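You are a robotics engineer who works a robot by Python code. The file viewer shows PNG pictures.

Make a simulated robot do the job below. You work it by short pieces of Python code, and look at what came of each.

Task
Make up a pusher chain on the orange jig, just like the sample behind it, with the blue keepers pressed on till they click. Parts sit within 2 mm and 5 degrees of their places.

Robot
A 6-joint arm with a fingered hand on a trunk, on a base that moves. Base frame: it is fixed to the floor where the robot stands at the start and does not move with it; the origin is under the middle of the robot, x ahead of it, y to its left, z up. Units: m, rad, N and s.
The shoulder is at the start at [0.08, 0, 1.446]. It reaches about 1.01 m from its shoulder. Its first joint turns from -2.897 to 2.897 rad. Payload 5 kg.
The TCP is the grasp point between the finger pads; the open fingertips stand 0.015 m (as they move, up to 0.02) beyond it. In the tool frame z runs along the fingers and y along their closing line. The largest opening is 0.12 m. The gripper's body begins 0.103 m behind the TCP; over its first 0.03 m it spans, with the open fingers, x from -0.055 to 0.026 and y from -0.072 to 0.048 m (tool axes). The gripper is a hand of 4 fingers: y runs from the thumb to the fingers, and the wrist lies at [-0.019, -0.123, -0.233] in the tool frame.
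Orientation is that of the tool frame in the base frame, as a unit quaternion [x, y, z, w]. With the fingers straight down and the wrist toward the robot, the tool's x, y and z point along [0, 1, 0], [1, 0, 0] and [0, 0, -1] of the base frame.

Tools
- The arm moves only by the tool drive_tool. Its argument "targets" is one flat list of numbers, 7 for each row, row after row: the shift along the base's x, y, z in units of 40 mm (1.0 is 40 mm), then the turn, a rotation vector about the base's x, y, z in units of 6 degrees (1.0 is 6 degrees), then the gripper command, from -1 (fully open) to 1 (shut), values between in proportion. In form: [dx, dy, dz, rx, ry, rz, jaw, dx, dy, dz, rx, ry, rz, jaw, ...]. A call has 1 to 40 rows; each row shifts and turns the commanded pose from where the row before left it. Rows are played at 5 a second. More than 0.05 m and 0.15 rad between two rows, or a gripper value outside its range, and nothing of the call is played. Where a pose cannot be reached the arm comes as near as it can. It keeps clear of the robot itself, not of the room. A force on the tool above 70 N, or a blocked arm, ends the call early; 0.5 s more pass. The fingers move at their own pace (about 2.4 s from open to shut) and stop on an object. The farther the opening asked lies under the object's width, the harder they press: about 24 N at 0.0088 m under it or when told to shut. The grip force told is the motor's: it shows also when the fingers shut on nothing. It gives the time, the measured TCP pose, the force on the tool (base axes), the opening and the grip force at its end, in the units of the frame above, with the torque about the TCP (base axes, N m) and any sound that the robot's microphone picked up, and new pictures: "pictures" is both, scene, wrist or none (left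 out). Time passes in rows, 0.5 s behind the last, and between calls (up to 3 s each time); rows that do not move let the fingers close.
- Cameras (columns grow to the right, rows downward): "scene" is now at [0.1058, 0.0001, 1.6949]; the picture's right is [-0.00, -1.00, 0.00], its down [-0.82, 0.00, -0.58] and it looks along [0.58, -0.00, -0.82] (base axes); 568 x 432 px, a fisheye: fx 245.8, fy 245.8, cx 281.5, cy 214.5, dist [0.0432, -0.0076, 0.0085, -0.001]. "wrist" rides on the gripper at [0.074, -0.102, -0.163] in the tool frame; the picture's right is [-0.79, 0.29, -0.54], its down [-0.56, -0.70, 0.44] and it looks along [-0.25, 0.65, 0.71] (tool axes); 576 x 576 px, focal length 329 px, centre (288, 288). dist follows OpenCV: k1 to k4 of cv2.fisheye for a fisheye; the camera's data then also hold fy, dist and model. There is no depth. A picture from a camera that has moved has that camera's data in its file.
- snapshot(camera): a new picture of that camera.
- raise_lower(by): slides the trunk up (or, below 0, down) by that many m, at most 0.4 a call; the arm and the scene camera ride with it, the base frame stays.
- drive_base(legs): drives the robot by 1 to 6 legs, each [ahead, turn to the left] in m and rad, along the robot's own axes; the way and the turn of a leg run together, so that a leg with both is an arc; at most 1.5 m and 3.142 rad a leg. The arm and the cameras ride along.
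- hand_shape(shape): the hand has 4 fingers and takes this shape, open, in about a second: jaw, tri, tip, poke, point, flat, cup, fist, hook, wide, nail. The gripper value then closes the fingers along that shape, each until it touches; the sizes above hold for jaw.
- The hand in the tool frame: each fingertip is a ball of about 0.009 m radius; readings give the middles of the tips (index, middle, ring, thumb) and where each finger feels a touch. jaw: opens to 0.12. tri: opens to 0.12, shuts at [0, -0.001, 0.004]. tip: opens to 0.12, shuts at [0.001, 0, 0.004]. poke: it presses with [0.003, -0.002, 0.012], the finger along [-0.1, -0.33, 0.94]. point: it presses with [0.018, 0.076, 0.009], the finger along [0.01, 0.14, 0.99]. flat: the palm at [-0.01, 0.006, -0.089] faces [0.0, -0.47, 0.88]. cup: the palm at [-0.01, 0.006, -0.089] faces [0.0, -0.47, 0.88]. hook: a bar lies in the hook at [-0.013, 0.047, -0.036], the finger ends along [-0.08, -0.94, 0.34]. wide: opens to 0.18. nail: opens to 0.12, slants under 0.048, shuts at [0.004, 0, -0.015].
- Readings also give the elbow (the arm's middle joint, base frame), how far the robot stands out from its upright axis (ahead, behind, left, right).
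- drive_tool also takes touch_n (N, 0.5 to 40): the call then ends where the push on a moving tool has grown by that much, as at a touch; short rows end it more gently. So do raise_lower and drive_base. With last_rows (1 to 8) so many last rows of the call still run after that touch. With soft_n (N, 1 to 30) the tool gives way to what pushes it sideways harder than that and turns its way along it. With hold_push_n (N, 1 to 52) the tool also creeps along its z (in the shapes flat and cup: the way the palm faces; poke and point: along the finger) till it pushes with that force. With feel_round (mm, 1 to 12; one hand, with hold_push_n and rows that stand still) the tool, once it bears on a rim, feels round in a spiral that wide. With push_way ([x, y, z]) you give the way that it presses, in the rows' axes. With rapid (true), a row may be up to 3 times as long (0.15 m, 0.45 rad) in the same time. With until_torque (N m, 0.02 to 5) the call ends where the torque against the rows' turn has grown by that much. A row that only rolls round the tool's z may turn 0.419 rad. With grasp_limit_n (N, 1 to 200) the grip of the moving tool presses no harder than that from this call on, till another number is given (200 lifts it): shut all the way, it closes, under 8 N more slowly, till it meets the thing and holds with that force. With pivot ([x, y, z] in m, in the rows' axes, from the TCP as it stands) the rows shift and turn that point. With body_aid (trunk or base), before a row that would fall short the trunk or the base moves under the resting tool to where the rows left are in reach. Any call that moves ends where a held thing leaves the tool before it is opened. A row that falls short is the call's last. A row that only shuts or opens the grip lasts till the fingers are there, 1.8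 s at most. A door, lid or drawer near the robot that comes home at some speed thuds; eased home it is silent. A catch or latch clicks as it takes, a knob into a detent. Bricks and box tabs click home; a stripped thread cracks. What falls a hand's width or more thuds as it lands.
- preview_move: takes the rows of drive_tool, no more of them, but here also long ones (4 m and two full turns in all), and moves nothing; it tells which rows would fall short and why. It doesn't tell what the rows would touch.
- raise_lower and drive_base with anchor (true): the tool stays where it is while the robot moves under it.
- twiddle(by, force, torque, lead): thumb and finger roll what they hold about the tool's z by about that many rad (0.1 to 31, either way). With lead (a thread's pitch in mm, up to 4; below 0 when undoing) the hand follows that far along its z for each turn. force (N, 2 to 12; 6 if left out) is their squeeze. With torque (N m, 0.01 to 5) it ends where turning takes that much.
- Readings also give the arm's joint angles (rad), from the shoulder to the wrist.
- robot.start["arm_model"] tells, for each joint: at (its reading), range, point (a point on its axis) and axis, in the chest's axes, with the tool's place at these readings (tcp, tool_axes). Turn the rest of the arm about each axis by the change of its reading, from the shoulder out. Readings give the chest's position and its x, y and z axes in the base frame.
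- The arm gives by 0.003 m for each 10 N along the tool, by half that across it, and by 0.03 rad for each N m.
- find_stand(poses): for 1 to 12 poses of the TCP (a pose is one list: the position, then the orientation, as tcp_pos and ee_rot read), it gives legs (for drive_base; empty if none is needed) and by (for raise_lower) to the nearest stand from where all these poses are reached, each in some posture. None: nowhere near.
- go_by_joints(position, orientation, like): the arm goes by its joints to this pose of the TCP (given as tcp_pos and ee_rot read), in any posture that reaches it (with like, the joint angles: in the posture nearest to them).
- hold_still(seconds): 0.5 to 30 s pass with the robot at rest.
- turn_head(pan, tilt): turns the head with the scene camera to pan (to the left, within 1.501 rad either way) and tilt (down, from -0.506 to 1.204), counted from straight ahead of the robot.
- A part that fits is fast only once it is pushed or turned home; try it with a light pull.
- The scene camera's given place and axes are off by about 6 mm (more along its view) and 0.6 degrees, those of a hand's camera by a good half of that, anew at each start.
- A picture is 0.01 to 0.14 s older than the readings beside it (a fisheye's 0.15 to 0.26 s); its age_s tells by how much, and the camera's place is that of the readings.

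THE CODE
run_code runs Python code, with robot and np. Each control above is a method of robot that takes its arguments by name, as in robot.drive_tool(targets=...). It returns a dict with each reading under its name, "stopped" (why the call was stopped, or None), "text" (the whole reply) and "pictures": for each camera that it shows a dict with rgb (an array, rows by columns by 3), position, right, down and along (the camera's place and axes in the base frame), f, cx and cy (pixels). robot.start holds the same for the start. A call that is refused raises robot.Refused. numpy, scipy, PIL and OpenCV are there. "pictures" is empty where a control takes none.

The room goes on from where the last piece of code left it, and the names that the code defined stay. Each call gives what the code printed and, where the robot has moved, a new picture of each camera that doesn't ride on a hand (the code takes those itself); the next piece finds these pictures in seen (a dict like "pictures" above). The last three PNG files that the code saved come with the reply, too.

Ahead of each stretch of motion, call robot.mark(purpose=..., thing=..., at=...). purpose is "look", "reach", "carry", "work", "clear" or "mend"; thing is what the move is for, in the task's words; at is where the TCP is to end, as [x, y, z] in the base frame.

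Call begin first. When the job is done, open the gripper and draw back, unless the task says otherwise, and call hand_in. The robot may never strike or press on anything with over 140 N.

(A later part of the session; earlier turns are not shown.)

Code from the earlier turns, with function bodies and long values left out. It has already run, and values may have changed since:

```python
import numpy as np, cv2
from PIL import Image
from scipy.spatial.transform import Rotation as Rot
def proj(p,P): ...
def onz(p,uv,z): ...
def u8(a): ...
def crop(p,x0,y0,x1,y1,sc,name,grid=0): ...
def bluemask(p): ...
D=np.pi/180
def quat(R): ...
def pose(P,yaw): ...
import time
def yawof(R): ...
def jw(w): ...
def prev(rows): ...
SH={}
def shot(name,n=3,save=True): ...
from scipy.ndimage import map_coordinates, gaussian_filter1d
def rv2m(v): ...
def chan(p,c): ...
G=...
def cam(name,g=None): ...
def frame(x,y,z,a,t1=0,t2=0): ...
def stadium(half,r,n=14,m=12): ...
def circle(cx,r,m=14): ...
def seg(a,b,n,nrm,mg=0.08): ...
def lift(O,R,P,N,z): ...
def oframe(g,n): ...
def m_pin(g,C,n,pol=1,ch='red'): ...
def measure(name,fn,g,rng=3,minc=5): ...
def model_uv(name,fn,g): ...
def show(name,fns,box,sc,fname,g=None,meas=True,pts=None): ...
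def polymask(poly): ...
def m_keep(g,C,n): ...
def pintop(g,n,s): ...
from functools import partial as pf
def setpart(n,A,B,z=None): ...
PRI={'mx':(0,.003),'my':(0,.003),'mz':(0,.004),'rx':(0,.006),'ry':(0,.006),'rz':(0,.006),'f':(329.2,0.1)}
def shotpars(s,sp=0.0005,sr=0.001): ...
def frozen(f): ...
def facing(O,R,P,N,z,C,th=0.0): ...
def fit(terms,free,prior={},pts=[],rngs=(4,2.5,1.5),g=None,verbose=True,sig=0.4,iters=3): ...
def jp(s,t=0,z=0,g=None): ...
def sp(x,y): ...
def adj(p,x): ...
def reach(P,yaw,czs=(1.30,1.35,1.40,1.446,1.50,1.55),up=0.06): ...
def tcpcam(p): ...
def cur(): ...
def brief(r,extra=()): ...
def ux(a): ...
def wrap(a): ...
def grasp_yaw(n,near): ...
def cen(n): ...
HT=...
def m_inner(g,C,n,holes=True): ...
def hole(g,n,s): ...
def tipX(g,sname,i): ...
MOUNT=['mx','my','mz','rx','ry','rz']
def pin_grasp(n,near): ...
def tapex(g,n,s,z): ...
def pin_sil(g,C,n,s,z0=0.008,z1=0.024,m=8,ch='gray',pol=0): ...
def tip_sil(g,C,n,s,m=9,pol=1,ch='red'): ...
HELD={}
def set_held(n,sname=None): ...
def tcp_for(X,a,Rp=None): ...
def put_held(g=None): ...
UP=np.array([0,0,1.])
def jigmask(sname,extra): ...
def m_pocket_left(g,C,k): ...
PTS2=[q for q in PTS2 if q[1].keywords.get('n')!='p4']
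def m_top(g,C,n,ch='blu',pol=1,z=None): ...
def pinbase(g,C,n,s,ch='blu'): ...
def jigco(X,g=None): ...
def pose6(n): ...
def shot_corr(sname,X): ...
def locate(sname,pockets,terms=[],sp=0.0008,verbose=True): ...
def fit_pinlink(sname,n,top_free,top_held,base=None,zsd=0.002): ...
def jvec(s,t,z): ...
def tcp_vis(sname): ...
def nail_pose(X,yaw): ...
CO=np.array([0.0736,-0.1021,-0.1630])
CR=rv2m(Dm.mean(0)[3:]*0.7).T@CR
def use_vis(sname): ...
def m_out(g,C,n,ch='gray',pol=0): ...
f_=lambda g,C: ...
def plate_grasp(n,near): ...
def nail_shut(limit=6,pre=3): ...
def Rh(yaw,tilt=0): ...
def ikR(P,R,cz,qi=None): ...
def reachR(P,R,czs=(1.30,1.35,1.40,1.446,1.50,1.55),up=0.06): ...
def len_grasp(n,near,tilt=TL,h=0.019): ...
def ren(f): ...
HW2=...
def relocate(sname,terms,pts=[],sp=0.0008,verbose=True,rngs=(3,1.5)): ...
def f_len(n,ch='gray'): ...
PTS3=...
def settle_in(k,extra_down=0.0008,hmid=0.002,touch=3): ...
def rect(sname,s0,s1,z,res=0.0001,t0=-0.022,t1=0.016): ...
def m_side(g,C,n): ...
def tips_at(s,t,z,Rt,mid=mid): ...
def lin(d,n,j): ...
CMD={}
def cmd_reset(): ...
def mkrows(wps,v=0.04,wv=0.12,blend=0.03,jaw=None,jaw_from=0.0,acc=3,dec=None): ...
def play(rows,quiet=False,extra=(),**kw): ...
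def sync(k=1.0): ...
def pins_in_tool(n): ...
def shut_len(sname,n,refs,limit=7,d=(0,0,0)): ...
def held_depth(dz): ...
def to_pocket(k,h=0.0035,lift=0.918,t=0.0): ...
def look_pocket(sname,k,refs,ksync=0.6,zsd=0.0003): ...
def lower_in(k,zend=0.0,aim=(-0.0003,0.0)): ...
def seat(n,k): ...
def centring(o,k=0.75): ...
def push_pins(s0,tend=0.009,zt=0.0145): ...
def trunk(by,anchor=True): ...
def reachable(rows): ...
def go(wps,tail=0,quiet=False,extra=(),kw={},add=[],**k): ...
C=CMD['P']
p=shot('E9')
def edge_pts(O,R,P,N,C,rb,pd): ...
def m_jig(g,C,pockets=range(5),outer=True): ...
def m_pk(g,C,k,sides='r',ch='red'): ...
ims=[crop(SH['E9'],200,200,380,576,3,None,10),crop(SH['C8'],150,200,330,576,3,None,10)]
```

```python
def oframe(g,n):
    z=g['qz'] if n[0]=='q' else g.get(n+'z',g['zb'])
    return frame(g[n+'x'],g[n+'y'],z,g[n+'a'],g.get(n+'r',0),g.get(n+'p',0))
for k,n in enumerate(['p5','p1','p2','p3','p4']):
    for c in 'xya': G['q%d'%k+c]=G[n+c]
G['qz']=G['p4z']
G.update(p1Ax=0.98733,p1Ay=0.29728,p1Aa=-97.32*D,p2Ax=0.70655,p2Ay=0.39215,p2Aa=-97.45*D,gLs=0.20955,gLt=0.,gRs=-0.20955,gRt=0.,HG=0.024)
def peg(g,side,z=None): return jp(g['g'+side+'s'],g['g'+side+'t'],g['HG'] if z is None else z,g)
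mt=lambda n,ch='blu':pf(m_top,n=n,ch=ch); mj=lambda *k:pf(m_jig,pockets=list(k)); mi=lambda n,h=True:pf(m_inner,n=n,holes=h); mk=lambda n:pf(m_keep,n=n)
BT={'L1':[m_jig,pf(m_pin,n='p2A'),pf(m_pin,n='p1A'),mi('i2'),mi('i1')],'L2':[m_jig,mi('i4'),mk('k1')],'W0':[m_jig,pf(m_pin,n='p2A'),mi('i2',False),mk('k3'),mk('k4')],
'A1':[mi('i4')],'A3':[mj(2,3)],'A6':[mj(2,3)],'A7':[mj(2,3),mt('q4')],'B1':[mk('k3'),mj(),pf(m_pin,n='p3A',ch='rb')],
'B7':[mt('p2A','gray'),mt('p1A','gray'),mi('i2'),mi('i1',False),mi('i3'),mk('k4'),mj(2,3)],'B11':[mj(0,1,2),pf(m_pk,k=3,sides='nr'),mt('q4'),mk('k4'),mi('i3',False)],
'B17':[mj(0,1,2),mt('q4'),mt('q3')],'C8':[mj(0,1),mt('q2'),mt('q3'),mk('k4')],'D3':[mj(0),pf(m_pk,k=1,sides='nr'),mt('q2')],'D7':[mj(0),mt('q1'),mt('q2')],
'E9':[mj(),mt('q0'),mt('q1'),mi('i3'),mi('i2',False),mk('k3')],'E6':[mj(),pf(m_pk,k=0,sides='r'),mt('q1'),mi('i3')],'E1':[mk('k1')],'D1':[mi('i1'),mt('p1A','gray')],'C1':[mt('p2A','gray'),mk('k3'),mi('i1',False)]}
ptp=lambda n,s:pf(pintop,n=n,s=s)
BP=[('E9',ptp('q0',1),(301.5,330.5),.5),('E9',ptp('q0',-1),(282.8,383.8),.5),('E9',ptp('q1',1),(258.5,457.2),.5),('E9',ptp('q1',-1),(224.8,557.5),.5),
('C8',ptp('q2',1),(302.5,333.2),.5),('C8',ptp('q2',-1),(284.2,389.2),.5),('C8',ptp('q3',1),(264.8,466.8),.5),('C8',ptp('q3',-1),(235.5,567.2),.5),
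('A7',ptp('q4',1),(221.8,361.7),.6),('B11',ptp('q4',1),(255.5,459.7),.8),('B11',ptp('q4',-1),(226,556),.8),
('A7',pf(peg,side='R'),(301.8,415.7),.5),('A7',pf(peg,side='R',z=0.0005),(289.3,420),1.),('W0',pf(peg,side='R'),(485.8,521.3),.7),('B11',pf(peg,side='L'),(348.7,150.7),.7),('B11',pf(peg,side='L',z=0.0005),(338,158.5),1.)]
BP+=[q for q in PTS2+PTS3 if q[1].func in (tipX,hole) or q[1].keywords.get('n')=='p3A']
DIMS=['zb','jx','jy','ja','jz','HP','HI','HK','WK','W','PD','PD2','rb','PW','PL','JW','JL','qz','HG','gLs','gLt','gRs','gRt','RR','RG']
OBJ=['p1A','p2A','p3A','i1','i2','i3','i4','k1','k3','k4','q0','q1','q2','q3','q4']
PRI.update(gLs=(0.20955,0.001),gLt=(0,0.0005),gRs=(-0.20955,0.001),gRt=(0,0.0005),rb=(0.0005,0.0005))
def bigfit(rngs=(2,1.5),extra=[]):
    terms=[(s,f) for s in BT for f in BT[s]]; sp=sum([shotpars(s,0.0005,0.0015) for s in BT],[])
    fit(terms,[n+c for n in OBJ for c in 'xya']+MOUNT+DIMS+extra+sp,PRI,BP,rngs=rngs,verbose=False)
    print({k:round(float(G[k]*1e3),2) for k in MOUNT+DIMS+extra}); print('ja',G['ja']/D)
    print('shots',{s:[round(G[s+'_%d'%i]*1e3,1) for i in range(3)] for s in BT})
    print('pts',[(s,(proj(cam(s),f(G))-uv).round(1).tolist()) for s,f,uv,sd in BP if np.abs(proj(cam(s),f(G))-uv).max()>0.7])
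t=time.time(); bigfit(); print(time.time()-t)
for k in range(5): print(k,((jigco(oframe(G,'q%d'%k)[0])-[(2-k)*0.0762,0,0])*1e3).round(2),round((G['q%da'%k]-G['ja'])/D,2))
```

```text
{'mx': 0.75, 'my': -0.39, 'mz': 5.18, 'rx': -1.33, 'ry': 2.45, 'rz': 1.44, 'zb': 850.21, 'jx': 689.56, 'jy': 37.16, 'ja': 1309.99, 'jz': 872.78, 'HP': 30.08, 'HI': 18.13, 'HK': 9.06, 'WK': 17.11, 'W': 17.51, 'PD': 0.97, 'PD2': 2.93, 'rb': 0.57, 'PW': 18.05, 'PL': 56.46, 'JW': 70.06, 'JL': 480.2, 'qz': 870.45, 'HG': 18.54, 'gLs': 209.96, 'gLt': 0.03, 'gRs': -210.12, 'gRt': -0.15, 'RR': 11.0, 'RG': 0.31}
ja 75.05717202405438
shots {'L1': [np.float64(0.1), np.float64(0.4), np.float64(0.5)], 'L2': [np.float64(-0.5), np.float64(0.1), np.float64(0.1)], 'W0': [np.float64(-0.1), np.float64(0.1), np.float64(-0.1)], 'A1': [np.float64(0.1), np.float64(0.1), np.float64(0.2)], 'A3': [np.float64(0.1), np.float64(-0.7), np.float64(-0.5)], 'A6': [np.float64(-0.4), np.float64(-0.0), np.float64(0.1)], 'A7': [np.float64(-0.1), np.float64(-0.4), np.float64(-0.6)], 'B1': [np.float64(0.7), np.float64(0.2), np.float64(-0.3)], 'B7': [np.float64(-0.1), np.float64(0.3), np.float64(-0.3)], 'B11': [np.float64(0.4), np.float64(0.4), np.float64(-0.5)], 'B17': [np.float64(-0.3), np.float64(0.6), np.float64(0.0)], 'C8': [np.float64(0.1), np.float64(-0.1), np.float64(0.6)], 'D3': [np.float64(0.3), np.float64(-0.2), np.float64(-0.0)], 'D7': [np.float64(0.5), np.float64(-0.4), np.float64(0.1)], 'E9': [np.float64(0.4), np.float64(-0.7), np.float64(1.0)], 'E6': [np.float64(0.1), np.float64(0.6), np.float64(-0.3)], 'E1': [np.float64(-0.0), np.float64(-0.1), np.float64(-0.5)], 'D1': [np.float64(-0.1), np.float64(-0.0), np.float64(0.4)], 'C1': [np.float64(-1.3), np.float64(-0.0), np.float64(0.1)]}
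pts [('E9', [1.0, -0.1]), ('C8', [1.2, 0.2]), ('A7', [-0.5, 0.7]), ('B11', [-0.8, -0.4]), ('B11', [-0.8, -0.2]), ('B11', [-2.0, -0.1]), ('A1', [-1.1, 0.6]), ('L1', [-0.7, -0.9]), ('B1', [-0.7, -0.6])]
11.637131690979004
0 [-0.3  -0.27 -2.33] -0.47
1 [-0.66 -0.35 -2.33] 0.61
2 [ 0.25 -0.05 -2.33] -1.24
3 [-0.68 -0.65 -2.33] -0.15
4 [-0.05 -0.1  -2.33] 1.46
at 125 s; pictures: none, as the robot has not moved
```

```python
relocate('E9',BT['E9'],verbose=False); sync(0.6)
c=cam('E1'); crop(SH['E1'],255,370,335,490,8,'a.png',10)
zi=G['zb']+0.010; setpart('i6',onz(c,(293,461),zi),onz(c,(298,404),zi)); print(G['i6x'],G['i6y'],G['i6a']/D,jigco(cen('i6')))
CZ=(1.30,1.33,1.35,1.375,1.41,1.45,1.50,1.55)
for n,a,tl in [('i6',-105,0),('i6',-105,5),('i6',75,0),('i6',75,-10),('i1',-50,0),('i2',57,0),('i3',37,0),('i4',-86,0),('i5',35,0),('i5',35,-15),('i5',35,15),('i5',-145,15)]:
    print(n,a,tl,reachR((G[n+'x'],G[n+'y'],0.865),Rh(a*D,tl*D),CZ))
for j in range(6): print(j,reachR(jp((2.5-j)*0.0762,0,0.015),Rh(G['ja']-np.pi/2),CZ,up=0.05))
```

```text
seen - commanded (mm, mrad) [ 0.6  0.2 -0.5] [-0.9 -0.3 -0.9]
0.9792698884018924 0.01741140775783928 -18.673927966425058 [ 0.0556 -0.285  -0.0226]
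i6 -105 0  1.30: 0.03 1.33: 0.10 1.35:----- 1.38:----- 1.41:----- 1.45:----- 1.50:----- 1.55:-----
i6 -105 5  1.30: 0.03 1.33: 0.08 1.35: 0.13 1.38: 0.18 1.41:----- 1.45:----- 1.50:----- 1.55:-----
i6 75 0  1.30: 0.24 1.33: 0.30 1.35: 0.34 1.38: 0.40 1.41:----- 1.45:----- 1.50:----- 1.55:-----
i6 75 -10  1.30: 0.27 1.33: 0.33 1.35: 0.36 1.38: 0.41 1.41: 0.49 1.45: 0.52 1.50:----- 1.55:-----
i1 -50 0  1.30: 0.12 1.33: 0.18 1.35: 0.21 1.38: 0.26 1.41: 0.33 1.45: 0.43 1.50:----- 1.55:-----
i2 57 0  1.30: 0.38 1.33: 0.45 1.35: 0.49 1.38: 0.55 1.41: 0.64 1.45: 0.74 1.50: 0.87 1.55: 0.84
i3 37 0  1.30:----- 1.33: 0.03 1.35: 0.07 1.38: 0.11 1.41: 0.19 1.45: 0.28 1.50: 0.40 1.55: 0.54
i4 -86 0  1.30: 0.06 1.33: 0.13 1.35: 0.17 1.38: 0.23 1.41: 0.32 1.45: 0.41 1.50: 0.54 1.55: 0.66
i5 35 0  1.30:----- 1.33:----- 1.35:----- 1.38:----- 1.41:----- 1.45:----- 1.50: 0.07 1.55: 0.19
i5 35 -15  1.30:----- 1.33:----- 1.35:----- 1.38:----- 1.41: 0.04 1.45: 0.13 1.50: 0.24 1.55: 0.36
i5 35 15  1.30:----- 1.33:----- 1.35:----- 1.38:----- 1.41:----- 1.45:----- 1.50:----- 1.55: 0.07
i5 -145 15  1.30:----- 1.33:----- 1.35:----- 1.38:----- 1.41:----- 1.45: 0.05 1.50: 0.16 1.55: 0.27
0  1.30: 0.03 1.33: 0.11 1.35: 0.16 1.38: 0.23 1.41: 0.32 1.45: 0.43 1.50: 0.56 1.55: 0.69
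1  1.30: 0.02 1.33: 0.11 1.35: 0.17 1.38: 0.25 1.41: 0.35 1.45: 0.44 1.50: 0.56 1.55: 0.68
2  1.30: 0.02 1.33: 0.12 1.35: 0.15 1.38: 0.19 1.41: 0.26 1.45: 0.34 1.50: 0.46 1.55: 0.59
3  1.30: 0.01 1.33: 0.05 1.35: 0.09 1.38: 0.13 1.41: 0.20 1.45: 0.29 1.50: 0.41 1.55: 0.54
4  1.30: 0.00 1.33: 0.04 1.35: 0.07 1.38: 0.12 1.41: 0.19 1.45: 0.28 1.50: 0.40 1.55: 0.53
5  1.30: 0.02 1.33: 0.09 1.35: 0.12 1.38: 0.16 1.41: 0.23 1.45: 0.31 1.50: 0.43 1.55: 0.56
at 125 s; pictures: a.png
```

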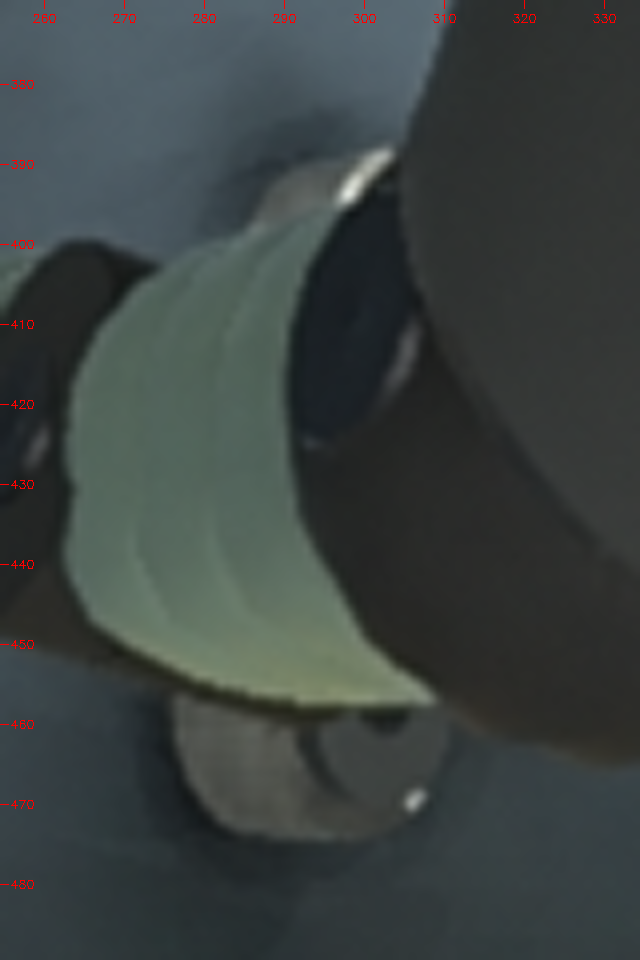

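```python
INC=np.array([0.001,-0.0008,0.0045])
def cross_grasp(n,near,tilt=0.0,h=0.0115,C=INC):
    yaw=grasp_yaw(n,near); G[n+'a']=yaw+np.pi/2; R=Rh(yaw,tilt)
    return cen(n)+h*UP-R.apply(C),R
TL=-5*D
Pg,Rg=cross_grasp('i6',72*D,TL); C=CMD['P']
robot.mark(purpose='reach',thing='inner link',at=Pg.tolist())
wps=[(C+[0.004,0,0.06],None),(np.array([0.85,0.10,1.0]),Rg),(np.r_[Pg[:2],1.0],Rg),(Pg+0.035*UP,Rg)]
print(reachable(mkrows(wps+[(Pg,Rg)],dec=4)))
r=go(wps,dec=4,jaw=jw(0.034),jaw_from=0.25,blend=0.025,extra=('joint a','fingertips'))
p=shot('F1'); p['mask']=HT
show('F1',[mi('i6')],(190,290,350,450),6,'a.png');
```

```text
True
t 128.4 tcp [0.9814 0.0169 0.9019] yaw 71.65 z_t [ 0.082 -0.03 ] F [-0.6, -0.3, 0.2] w 0.0336 gf 0.1 stop: None
    fingertips: [[0.0, 0.0257, 0.0052], [-0.011, -0.0044, -0.0543], [-0.0333, -0.0086, -0.0669], [0.0, -0.0269, 0.0044]]
    joint angles: [0.344, 0.822, 0.0, 0.888, 0.627, -1.536, -1.435]
at 128 s; pictures: scene, w.png, a.png
```

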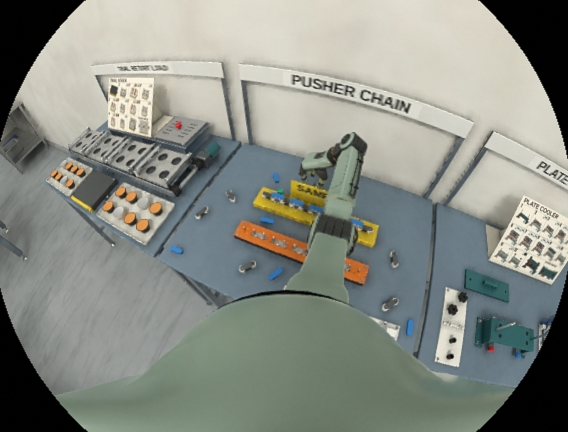

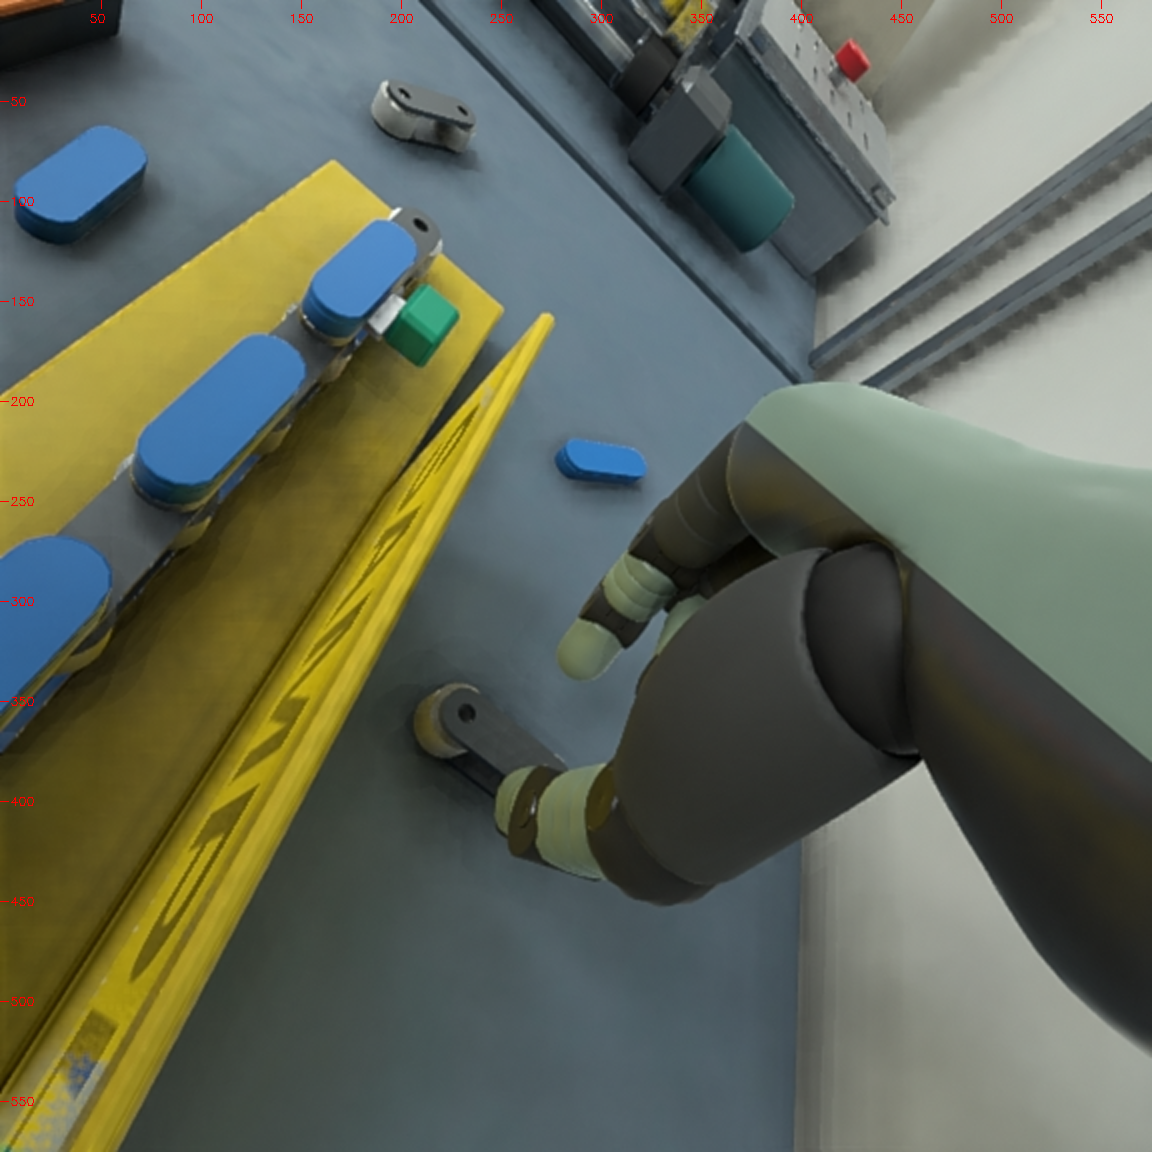

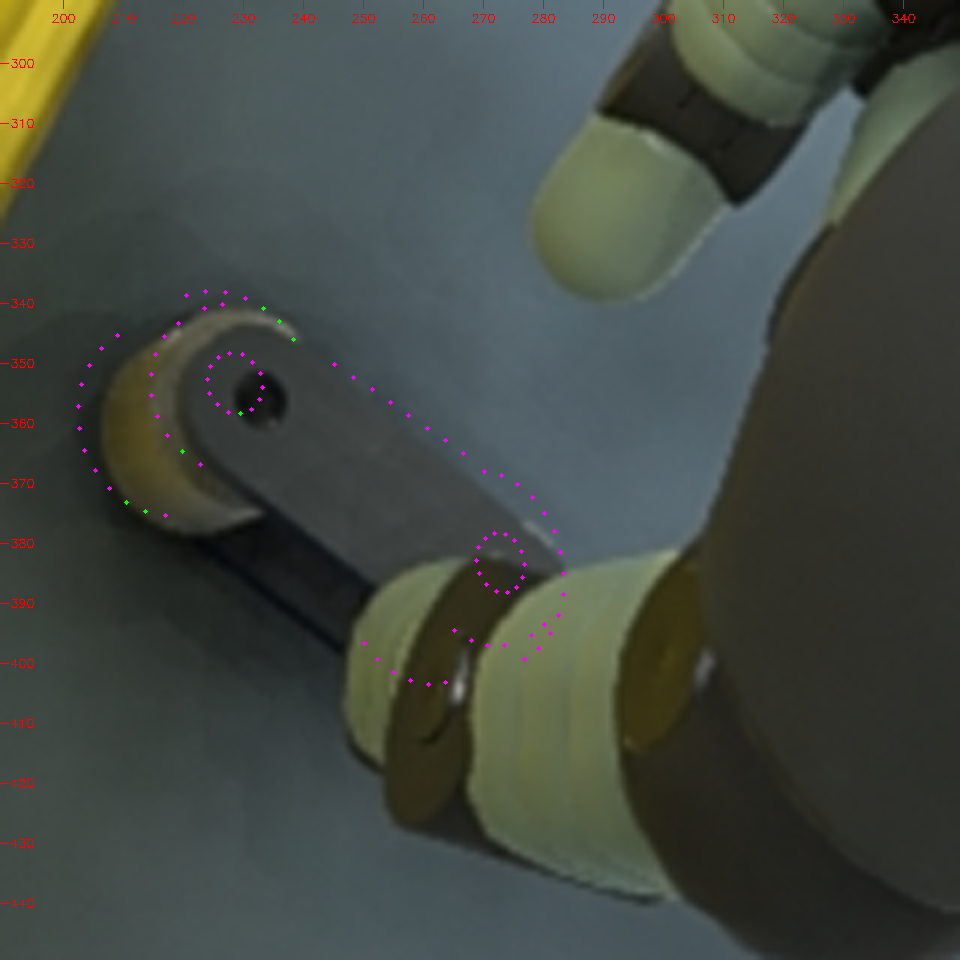

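```python
def measure(name,fn,g,rng=3,minc=2.2):
    c=cam(name,g); p=SH[name]; res=[]
    for X,M,ch,pol in fn(g,c['position']):
        if not len(X): res.append((np.zeros((0,2)),np.zeros((0,2)),np.zeros(0,bool))); continue
        uv=proj(c,X); Tn=np.cross(M,[0,0,1.]) if M.shape[1]==3 else M[:,3:]
        t=proj(c,X+1e-4*Tn)-uv; t/=np.linalg.norm(t,axis=1,keepdims=True); n=np.c_[t[:,1],-t[:,0]]
        n*=np.sign(np.einsum('ij,ij->i',proj(c,X+1e-4*M[:,:3])-uv,n))[:,None]
        s=np.arange(-rng-2,rng+2.01,0.25); prof=0
        for o in (-1,0,1):
            Q=uv[:,None]+n[:,None]*s[None,:,None]+t[:,None]*o*0.7
            prof=prof+map_coordinates(chan(p,ch),[Q[...,1],Q[...,0]],order=1,mode='nearest')/3
        d=-gaussian_filter1d(prof,2.4,axis=1,order=1)*4
        d=d*pol if pol else np.abs(d)
        dd=d[:,8:-8]; i=dd.argmax(1); ar=np.arange(len(i)); ok=(i>0)&(i<dd.shape[1]-1); i=i+8
        y0,y1,y2=d[ar,i-1],d[ar,i],d[ar,i+1]; off=s[i]+0.25*np.clip(0.5*(y0-y2)/np.minimum(y0-2*y1+y2,-1e-6),-1,1)
        ok&=(y1>minc)&(uv>3).all(1)&(uv<572).all(1)&((X-c['position'])@c['along']>0.02)
        if 'mask' in p:
            ui=np.clip(np.nan_to_num(uv).round(),0,575).astype(int); ok&=~p['mask'][ui[:,1],ui[:,0]]
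        res.append((uv+n*off[:,None],n,ok))
    return [np.concatenate([r[i] for r in res]) for i in range(3)]
def m_in2(g,C,n,far=('blu',-1),roll=('red',1)):
    O,R=oframe(g,n); h=g['pitch']/2; out=[]
    P,N=stadium(h,g['W']/2-0.0001,18,14); f=facing(O,R,P,N,g['HI'],C); f2=facing(O,R,P,N,g['HI'],C,-0.75)
    end=frozen(lambda:np.abs(P[:,0])>h*0.85); mid=frozen(lambda:np.abs(P[:,0])<h*0.58)
    k=end&f2; out.append(lift(O,R,P[k],N[k],g['HI']-g['T']*f[k])+('gray',-1))
    k=(~f)&mid; out.append(lift(O,R,P[k],N[k],g['HI']-0.0002)+far)
    k=f&mid; out.append(lift(O,R,P[k],N[k],g['HI']-g['T']+0.0002)+('gray',1))
    for s in (-1,1):
        P,N=circle(s*h,g['RH']); out.append(lift(O,R,P,N,g['HI'])+('gray',-1))
        P,N=circle(s*h,g['RR'],28); f=facing(O,R,P,N,0.003,C); k=(N[:,0]*s>-0.45)
        out.append(lift(O,R,P[k],N[k],np.where(f,g['T']+g['RG'],g['HI']-g['T']-g['RG'])[k])+roll)
    return out
HT2=polymask([(576,230),(500,218),(410,186),(375,194),(320,255),(292,296),(275,322),(280,341),(300,342),(318,335),(304,378),(262,380),(245,394),(244,418),(256,432),(300,444),(325,456),(350,452),(458,385),(510,478),(576,532)])
SH['F1']['mask']=HT2
relocate('F1',[mk('k1'),mi('i1')],sp=0.0005); sync(0.6)
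c=cam('F1'); zi=G['zb']+G['HI']; A=onz(c,(233,356),zi); G['i6x'],G['i6y']=(A-0.01905*ux(G['i6a']+3*D))[:2]; G['i6a']+=3*D
f_=pf(m_in2,n='i6'); fit([('F1',f_)],['i6x','i6y','i6a'],{},rngs=(4,2.5,1.5))
show('F1',[f_],(190,310,320,420),7,'a.png')
setpart('k2',onz(c,(28,97),G['zb']+0.009),onz(c,(56,77),G['zb']+0.009)); fit([('F1',mk('k2'))],['k2x','k2y','k2a'],{},rngs=(6,3,1.5));
```

```text
F1 n40 0.27 | F1 n70 0.30
F1_0 -0.28+-0.39, F1_1 0.21+-0.34, F1_2 -0.24+-0.39, F1_3 -0.32+-0.89, F1_4 0.69+-1.09, F1_5 0.29+-0.94
   seen - commanded (mm, mrad) [ 0.9 -0.9  0.3] [-3.1  1.7  5.9]
F1 n58 0.28
i6x 981.76+-0.15, i6y 15.74+-0.23, i6a 160.03+-0.81 deg
F1 n50 0.39
k2x 804.77+-0.09, k2y 170.55+-0.20, k2a 82.39+-0.35 deg
at 128 s; pictures: a.png
```

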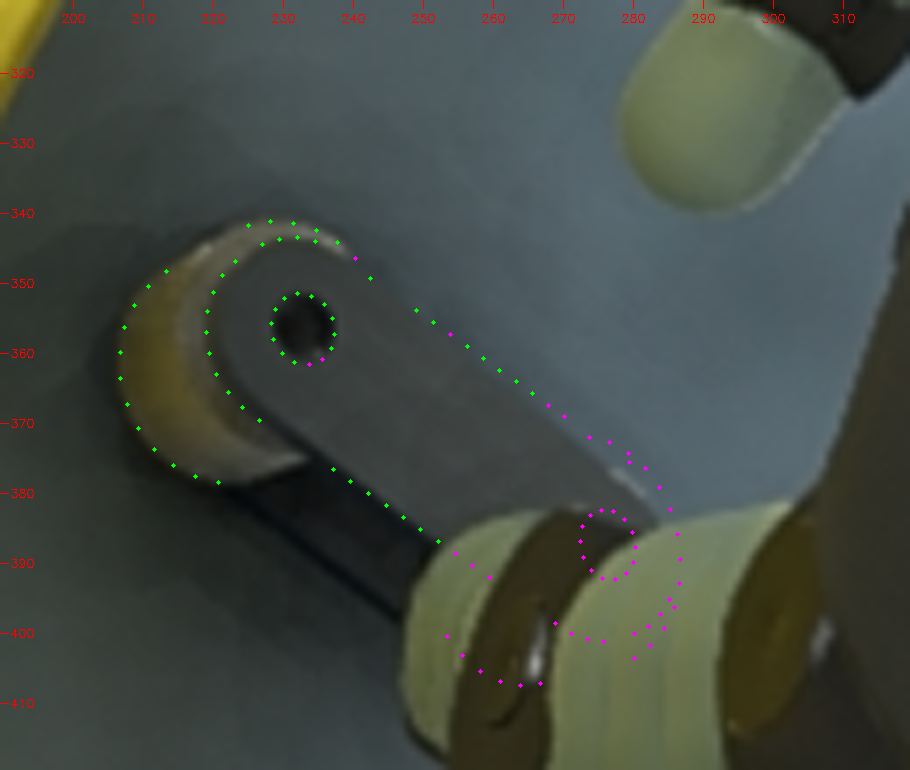

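```python
def enh(sname,box,sc,gain=2.5,off=25,fns=[],pts=[]):
    a=SH[sname]['rgb'][box[1]:box[3],box[0]:box[2]]; a=cv2.resize(u8((a-off)*gain),None,fx=sc,fy=sc,interpolation=cv2.INTER_CUBIC).copy()
    def px(q): return (int(round((q[0]-box[0]+.5)*sc)),int(round((q[1]-box[1]+.5)*sc)))
    for fn in fns:
        for u in model_uv(sname,fn,G): cv2.circle(a,px(u),1,(255,0,0),-1)
    for X in pts: cv2.drawMarker(a,px(proj(cam(sname),X)),(255,0,0),cv2.MARKER_CROSS,9,1)
    for x in range((box[0]//10+1)*10,box[2],10): cv2.putText(a,str(x),(px((x,0))[0]-12,14),0,0.4,(255,255,0),1)
    for y in range((box[1]//10+1)*10,box[3],10): cv2.putText(a,str(y),(2,px((0,y))[1]+4),0,0.4,(255,255,0),1)
    return a
Image.fromarray(enh('F1',(195,325,305,410),10,3.2,20,[f_])).save('a.png')
```

```text
at 128 s; pictures: a.png
```

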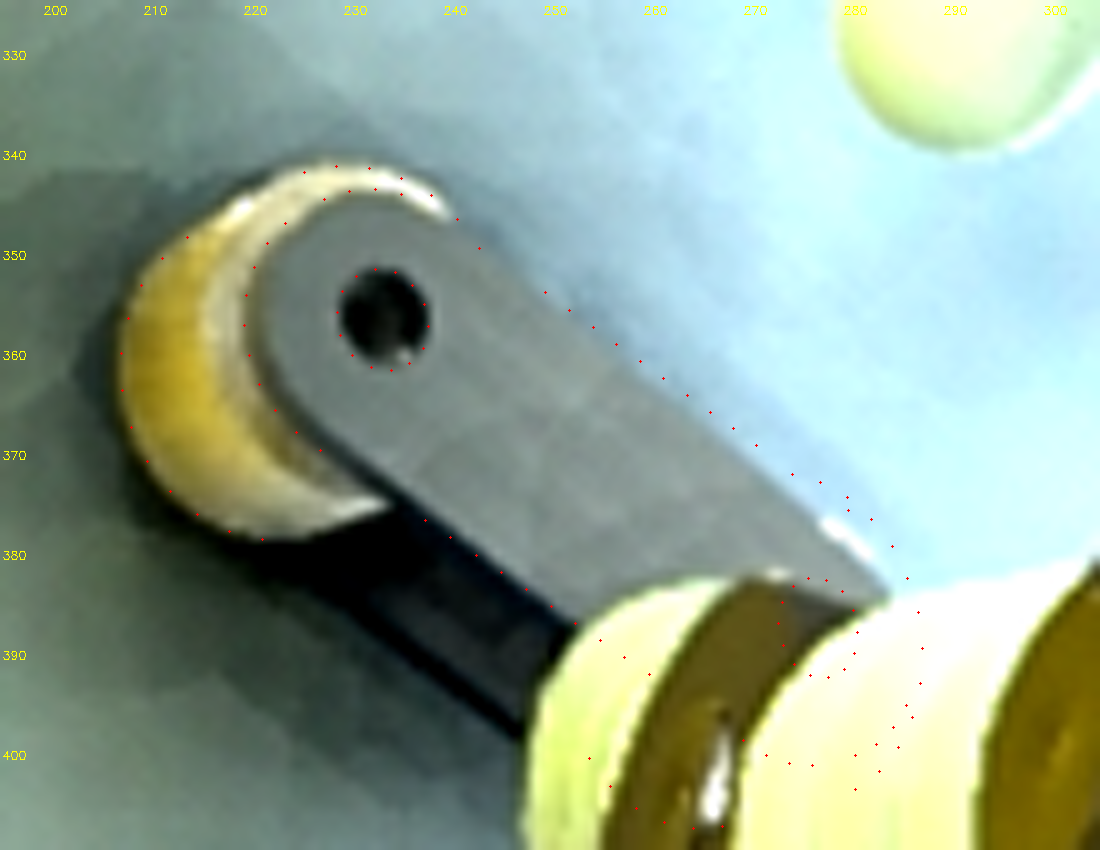

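```python
def m_in2(g,C,n,far=('blu',-1),roll=('red',1)):
    O,R=oframe(g,n); h=g['pitch']/2; out=[]
    P,N=stadium(h,0.0085,24,14); f=facing(O,R,P,N,g['HI'],C); f2=facing(O,R,P,N,g['HI'],C,-0.75)
    end=frozen(lambda:np.abs(P[:,0])>h*0.85); mid=frozen(lambda:np.abs(P[:,0])<h*0.58); mid2=frozen(lambda:np.abs(P[:,0])<h*0.7)
    k=end&f2; out.append(lift(O,R,P[k],N[k],g['HI']-g['T']*f[k])+('gray',-1))
    k=(~f)&mid2; out.append(lift(O,R,P[k],N[k],g['HI']-0.0001)+far)
    k=f&mid; out.append(lift(O,R,P[k],N[k],g['HI']-0.0002)+('gray',1))
    for s in (-1,1):
        P,N=circle(s*h,g['RH']); out.append(lift(O,R,P,N,g['HI'])+('gray',-1))
        P,N=circle(s*h,g['RR'],28); f=facing(O,R,P,N,0.003,C); k=(N[:,0]*s>-0.45)
        out.append(lift(O,R,P[k],N[k],np.where(f,g['T']+g['RG'],g['HI']-g['T']-g['RG'])[k])+roll)
    return out
f_=pf(m_in2,n='i6'); fit([('F1',f_)],['i6x','i6y','i6a'],{},rngs=(3,2.5,1.5))
Image.fromarray(enh('F1',(195,325,305,410),7,3.2,20,[f_])).save('b.png')
Pg,Rg=cross_grasp('i6',72*D,TL)
HC2=polymask([(576,230),(500,218),(410,186),(375,194),(320,255),(290,300),(272,328),(272,345),(282,352),(268,366),(253,378),(251,408),(262,418),(300,430),(325,446),(350,444),(458,385),(510,478),(576,532)])
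def grip_inner(sname,n,Pg,Rg,limit=14,v=0.012):
    r=go([(Pg+0.016*UP,Rg),(Pg,Rg)] if CMD['P'][2]-Pg[2]>0.02 else [(Pg,Rg)],v=v,wv=0.08,acc=2,blend=0.006,add=[[0]*6+[1.0]],kw=dict(grasp_limit_n=limit),extra=('fingertips',))
    p=shot(sname,save=False); p['mask']=HC2
grip_inner('F2','i6',Pg,Rg)
Image.fromarray(enh('F2',(205,295,335,405),8,2.6,20,[f_])).save('a.png')
```

```text
F1 n70 0.31
i6x 981.38+-0.13, i6y 14.98+-0.13, i6a 157.55+-0.48 deg
t 131.3 tcp [0.9824 0.0172 0.8672] yaw 67.69 z_t [ 0.083 -0.033] F [-1.5, 1.0, -0.2] w 0.0117 gf 14.2 stop: None
    fingertips: [[0.0025, 0.0126, 0.004], [-0.0108, -0.0044, -0.0622], [-0.0337, -0.008, -0.0708], [0.0008, -0.0126, 0.0032]]
    touch: [[0.0012, 0.0094, 0.0011], -, -, [0.0009, -0.007, -0.0011]]
at 131 s; pictures: scene, b.png, a.png
```

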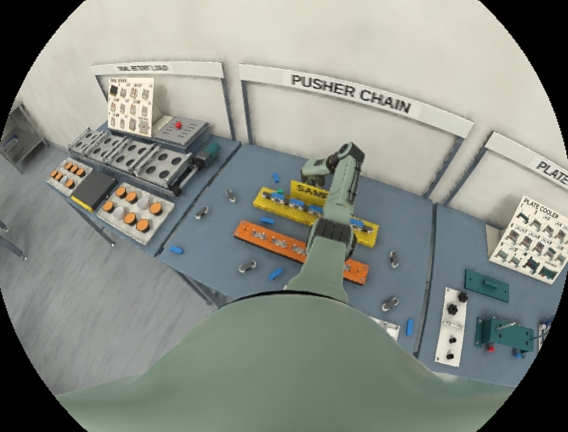

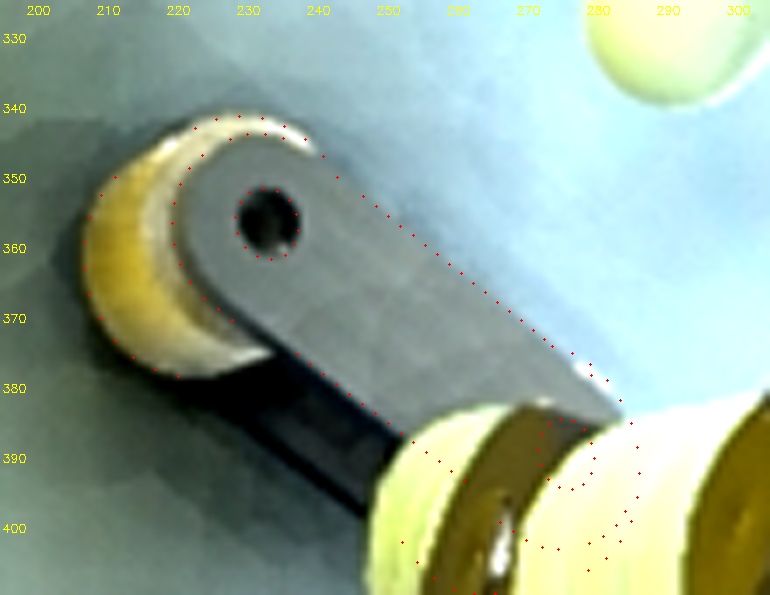

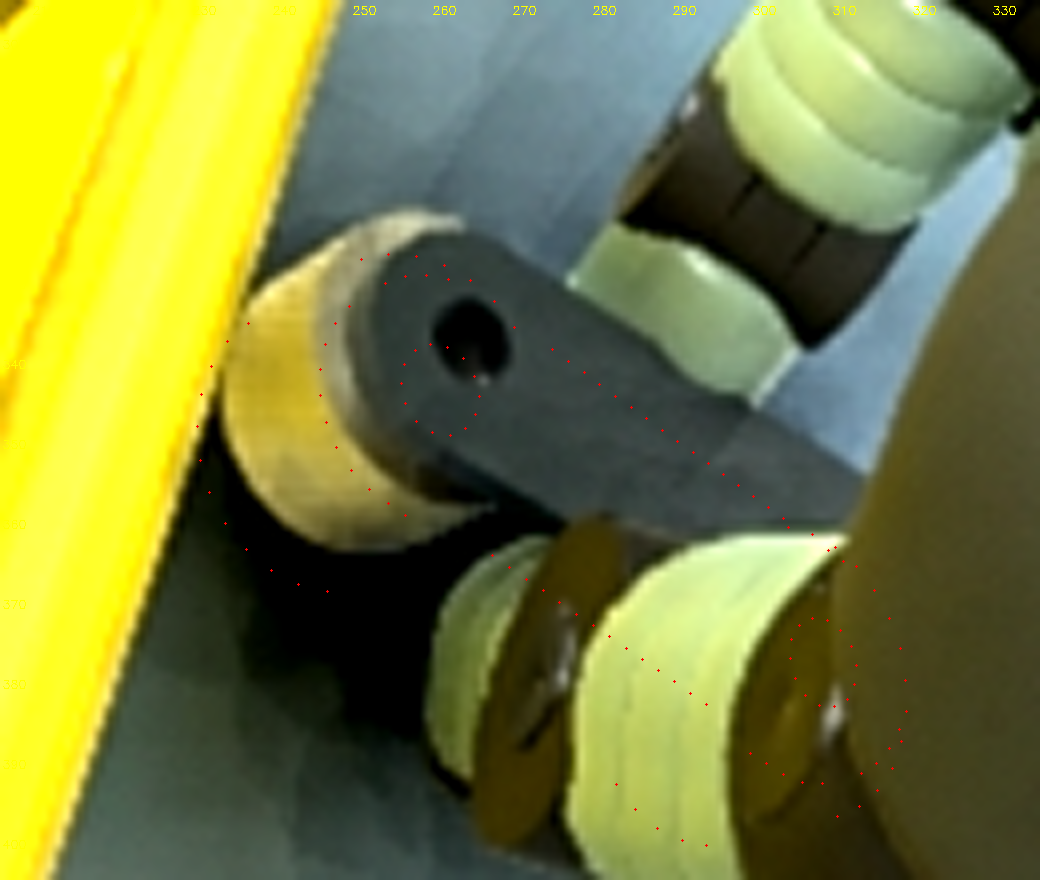

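```python
HI3=polymask([(576,230),(500,218),(410,186),(375,194),(320,255),(290,300),(283,322),(306,340),(318,335),(309,358),(283,357),(268,360),(255,372),(254,396),(264,412),(300,424),(325,440),(350,438),(458,385),(510,478),(576,532)])
SH['F2']['mask']=HI3
relocate('F2',[mk('k1'),mi('i1')],sp=0.0005); sync(0.5)
def fit_inner(sname,n,hole_uv=None,zsd=0.0004,rsd=0.04,psd=0.03,far=('gray',-1),roll=('red',1),verbose=True):
    z0=G.setdefault(n+'z',G['zb']); G.setdefault(n+'r',0.); G.setdefault(n+'p',0.); pr={n+'z':(z0,zsd),n+'r':(G[n+'r'],rsd),n+'p':(G[n+'p'],psd)}
    if hole_uv is not None:
        X=hole(G,n,1); A=onz(cam(sname),hole_uv,X[2]); G[n+'x']+=A[0]-X[0]; G[n+'y']+=A[1]-X[1]
    f=pf(m_in2,n=n,far=far,roll=roll); fit([(sname,f)],pose6(n),pr,rngs=(4,3,2,1.5),verbose=verbose); return f
f_=fit_inner('F2','i6',(263.3,336.5)); set_held('i6'); print(HELD['t'],Rot.from_matrix(HELD['R']@np.diag([1,-1,-1])).as_rotvec()/D)
Image.fromarray(enh('F2',(215,305,325,385),9,2.6,20,[f_])).save('a.png')
```

```text
F2 n51 0.24 | F2 n44 0.40
F2_0 0.09+-0.39, F2_1 -0.89+-0.32, F2_2 -0.44+-0.38, F2_3 -0.99+-0.90, F2_4 1.60+-1.09, F2_5 -1.95+-0.96
   seen - commanded (mm, mrad) [0.1 0.4 0.2] [-1.3 -1.3  0.5]
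F2 n59 0.64
i6x 983.46+-0.52, i6y 18.79+-0.40, i6z 850.34+-0.39, i6a 163.50+-0.96 deg, i6r 1.31+-1.29 deg, i6p -0.50+-1.12 deg
[0.0015 0.0031 0.0161] [ 1.025   5.524  -5.9796]
at 131 s; pictures: a.png
```

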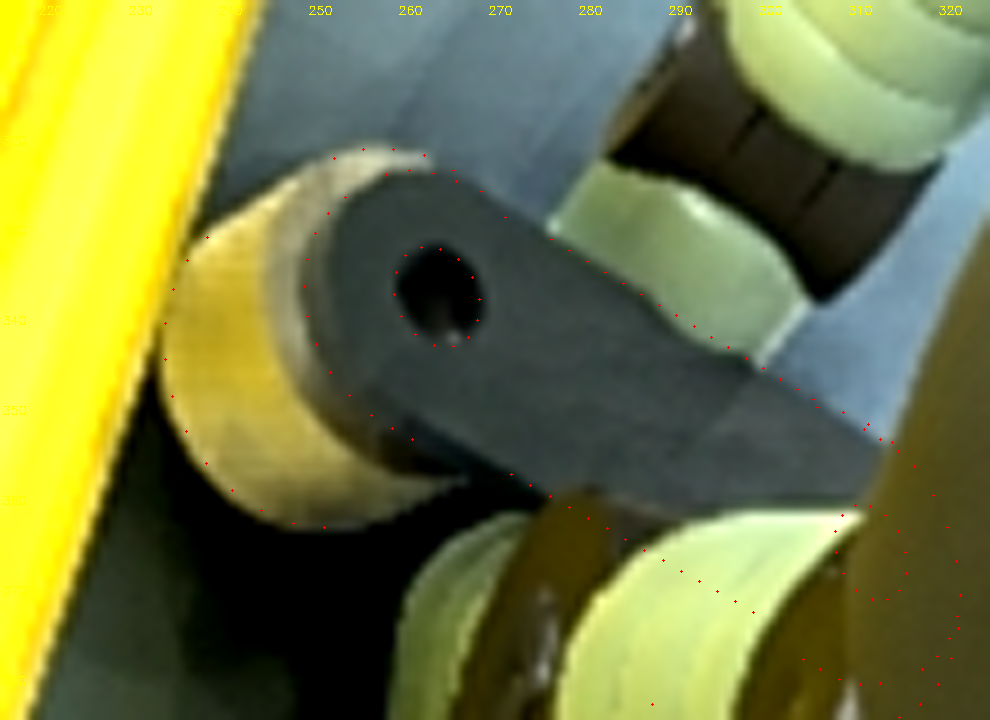

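```python
def m_in3(g,C,n,far=('gray',-1),roll=('red',1)):
    """a held inner link: left end, left hole, far edge beside the finger"""
    O,R=oframe(g,n); h=g['pitch']/2; out=[]
    P,N=stadium(h,0.0085,38,16); f=facing(O,R,P,N,g['HI'],C); f2=facing(O,R,P,N,g['HI'],C,-0.75)
    end=frozen(lambda:P[:,0]>h*0.99); side=frozen(lambda:(np.abs(P[:,0]+0.001)>0.0085)&(P[:,0]<h*0.9)&(P[:,0]>-h)&(P[:,1]<0))
    k=end&f2; out.append(lift(O,R,P[k],N[k],g['HI']-g['T']*f[k]*0.85)+('gray',-1))
    out.append(lift(O,R,P[side],N[side],g['HI']-0.0001)+far)
    P,N=circle(h,g['RH'],20); out.append(lift(O,R,P,N,g['HI'])+('gray',-1))
    P,N=circle(h,g['RR'],40); f=facing(O,R,P,N,0.003,C); k=(N[:,0]>-0.45)
    out.append(lift(O,R,P[k],N[k],np.where(f,g['T']+g['RG'],g['HI']-g['T']-g['RG'])[k])+roll)
    return out
def fit_inner(sname,n,hole_uv=None,zsd=0.0004,rsd=0.04,psd=0.03,far=('gray',-1),roll=('red',1),verbose=True,g=None):
    g=G if g is None else g
    z0=g.setdefault(n+'z',g['zb']); g.setdefault(n+'r',0.); g.setdefault(n+'p',0.); pr={n+'z':(z0,zsd),n+'r':(g[n+'r'],rsd),n+'p':(g[n+'p'],psd)}
    if hole_uv is not None:
        X=hole(g,n,1); A=onz(cam(sname),hole_uv,X[2]); g[n+'x']+=A[0]-X[0]; g[n+'y']+=A[1]-X[1]
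    f=pf(m_in3,n=n,far=far,roll=roll); fit([(sname,f)],pose6(n),pr,rngs=(3,2,1.5),verbose=verbose,g=g); return f
def held_info(): print('held: t',(HELD['t']*1e3).round(1),'mid-height point',((HELD['t']+HELD['R']@[0,0,0.009])*1e3).round(1),'turn',(Rot.from_matrix(HELD['R']@np.diag([1,-1,-1])).as_rotvec()/D).round(1))
for z in (0,0.003):
    G['i6z']=G['zb']+z; G['i6r']=G['i6p']=0
    f_=fit_inner('F2','i6',(263.3,336.5),zsd=0.003,rsd=0.1,psd=0.1); set_held('i6'); held_info()
Image.fromarray(enh('F2',(215,305,325,385),9,2.6,20,[f_])).save('a.png')
```

```text
F2 n67 0.33
i6x 981.06+-0.71, i6y 16.68+-0.79, i6z 854.58+-1.45, i6a 163.02+-1.17 deg, i6r 1.50+-1.58 deg, i6p -0.05+-1.38 deg
held: t [ 2.5  0.2 11.7] mid-height point [1.8 0.5 2.8] turn [ 1.2  5.1 -5.5]
F2 n66 0.28
i6x 980.64+-0.72, i6y 16.18+-0.78, i6z 855.81+-1.45, i6a 162.33+-1.11 deg, i6r 0.44+-1.59 deg, i6p 0.75+-1.30 deg
held: t [ 2.6 -0.4 10.5] mid-height point [ 1.9 -0.3  1.5] turn [ 0.2  4.3 -4.8]
at 131 s; pictures: a.png
```

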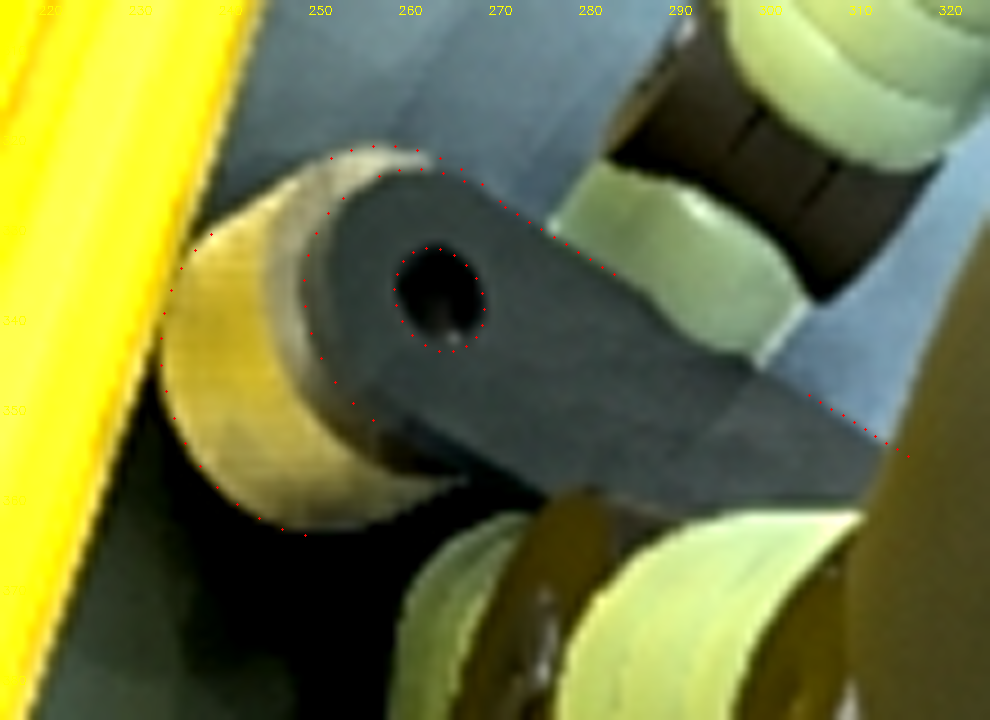

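```python
def held_at_z(tz):
    """slide the held part along its line of sight till its origin has this tool z"""
    v=HELD['t']-(CO+CR@np.array([G['mx'],G['my'],G['mz']])); HELD['t']=HELD['t']+v*(tz-HELD['t'][2])/v[2]
held_at_z(0.0125); put_held(); f_=fit_inner('F2','i6',zsd=0.0004,rsd=0.02,psd=0.02); set_held('i6'); held_info()
def pinpos(i,z=None):
    """i = 0 (left peg), 1..10 (pins), 11 (right peg); at the height z over the jig's top"""
    if i==0: return peg(G,'L',z)
    if i==11: return peg(G,'R',z)
    X=pintop(G,'q%d'%((i-1)//2),1 if i%2 else -1).copy()
    if z is not None: X[2]=G['jz']+z
    return X
def pair_pose(i,z):
    A,B=pinpos(i,z),pinpos(i+1,z); return (A+B)/2,np.arctan2(A[1]-B[1],A[0]-B[0])
HPIN=G['HP']+G['qz']-G['jz']; print(HPIN)
X,a=pair_pose(0,HPIN+0.003); Pt,Rt=tcp_for(X,a); C=CMD['P']
robot.mark(purpose='carry',thing='inner link',at=(Pt-(HPIN+0.002)*UP).tolist())
wps=[(np.r_[C[:2],0.99],None),(np.array([0.90,0.10,1.005]),Rh(45*D,TL)),(Pt+[0.02,-0.01,0.04],Rh(-8*D,TL)),(Pt+0.02*UP,Rt),(Pt,Rt)]
r=go(wps,v=0.038,blend=0.025,dec=5,tail=2,extra=('fingertips',))
p=shot('F3'); p['mask']=HI3; put_held()
show('F3',[f_,m_jig],(190,290,350,450),6,'a.png',pts=[pinpos(0),pinpos(0,0),pinpos(1),pinpos(1,0)]);
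```

```text
F2 n66 0.39
i6x 981.59+-0.39, i6y 17.06+-0.32, i6z 854.01+-0.39, i6a 162.83+-0.74 deg, i6r 0.76+-0.93 deg, i6p 0.40+-0.82 deg
held: t [ 2.2  0.8 12.3] mid-height point [1.5 0.9 3.3] turn [ 0.5  4.7 -5.3]
0.027748353615372312
t 136.0 tcp [0.7379 0.2212 0.9156] yaw -19.24 z_t [-0.012 -0.085] F [-0.5, 0.0, 1.6] w 0.0111 gf 14.2 stop: None
    mean force: [0.09, 0.14, -0.77]
    fingertips: [[0.0025, 0.0126, 0.004], [-0.0104, -0.0044, -0.0694], [-0.0342, -0.0062, -0.0769], [0.0006, -0.0116, 0.0033]]
    touch: [[0.0016, 0.0108, 0.0013], -, -, [0.0009, -0.007, 0.0]]
at 136 s; pictures: scene, w.png, a.png
```

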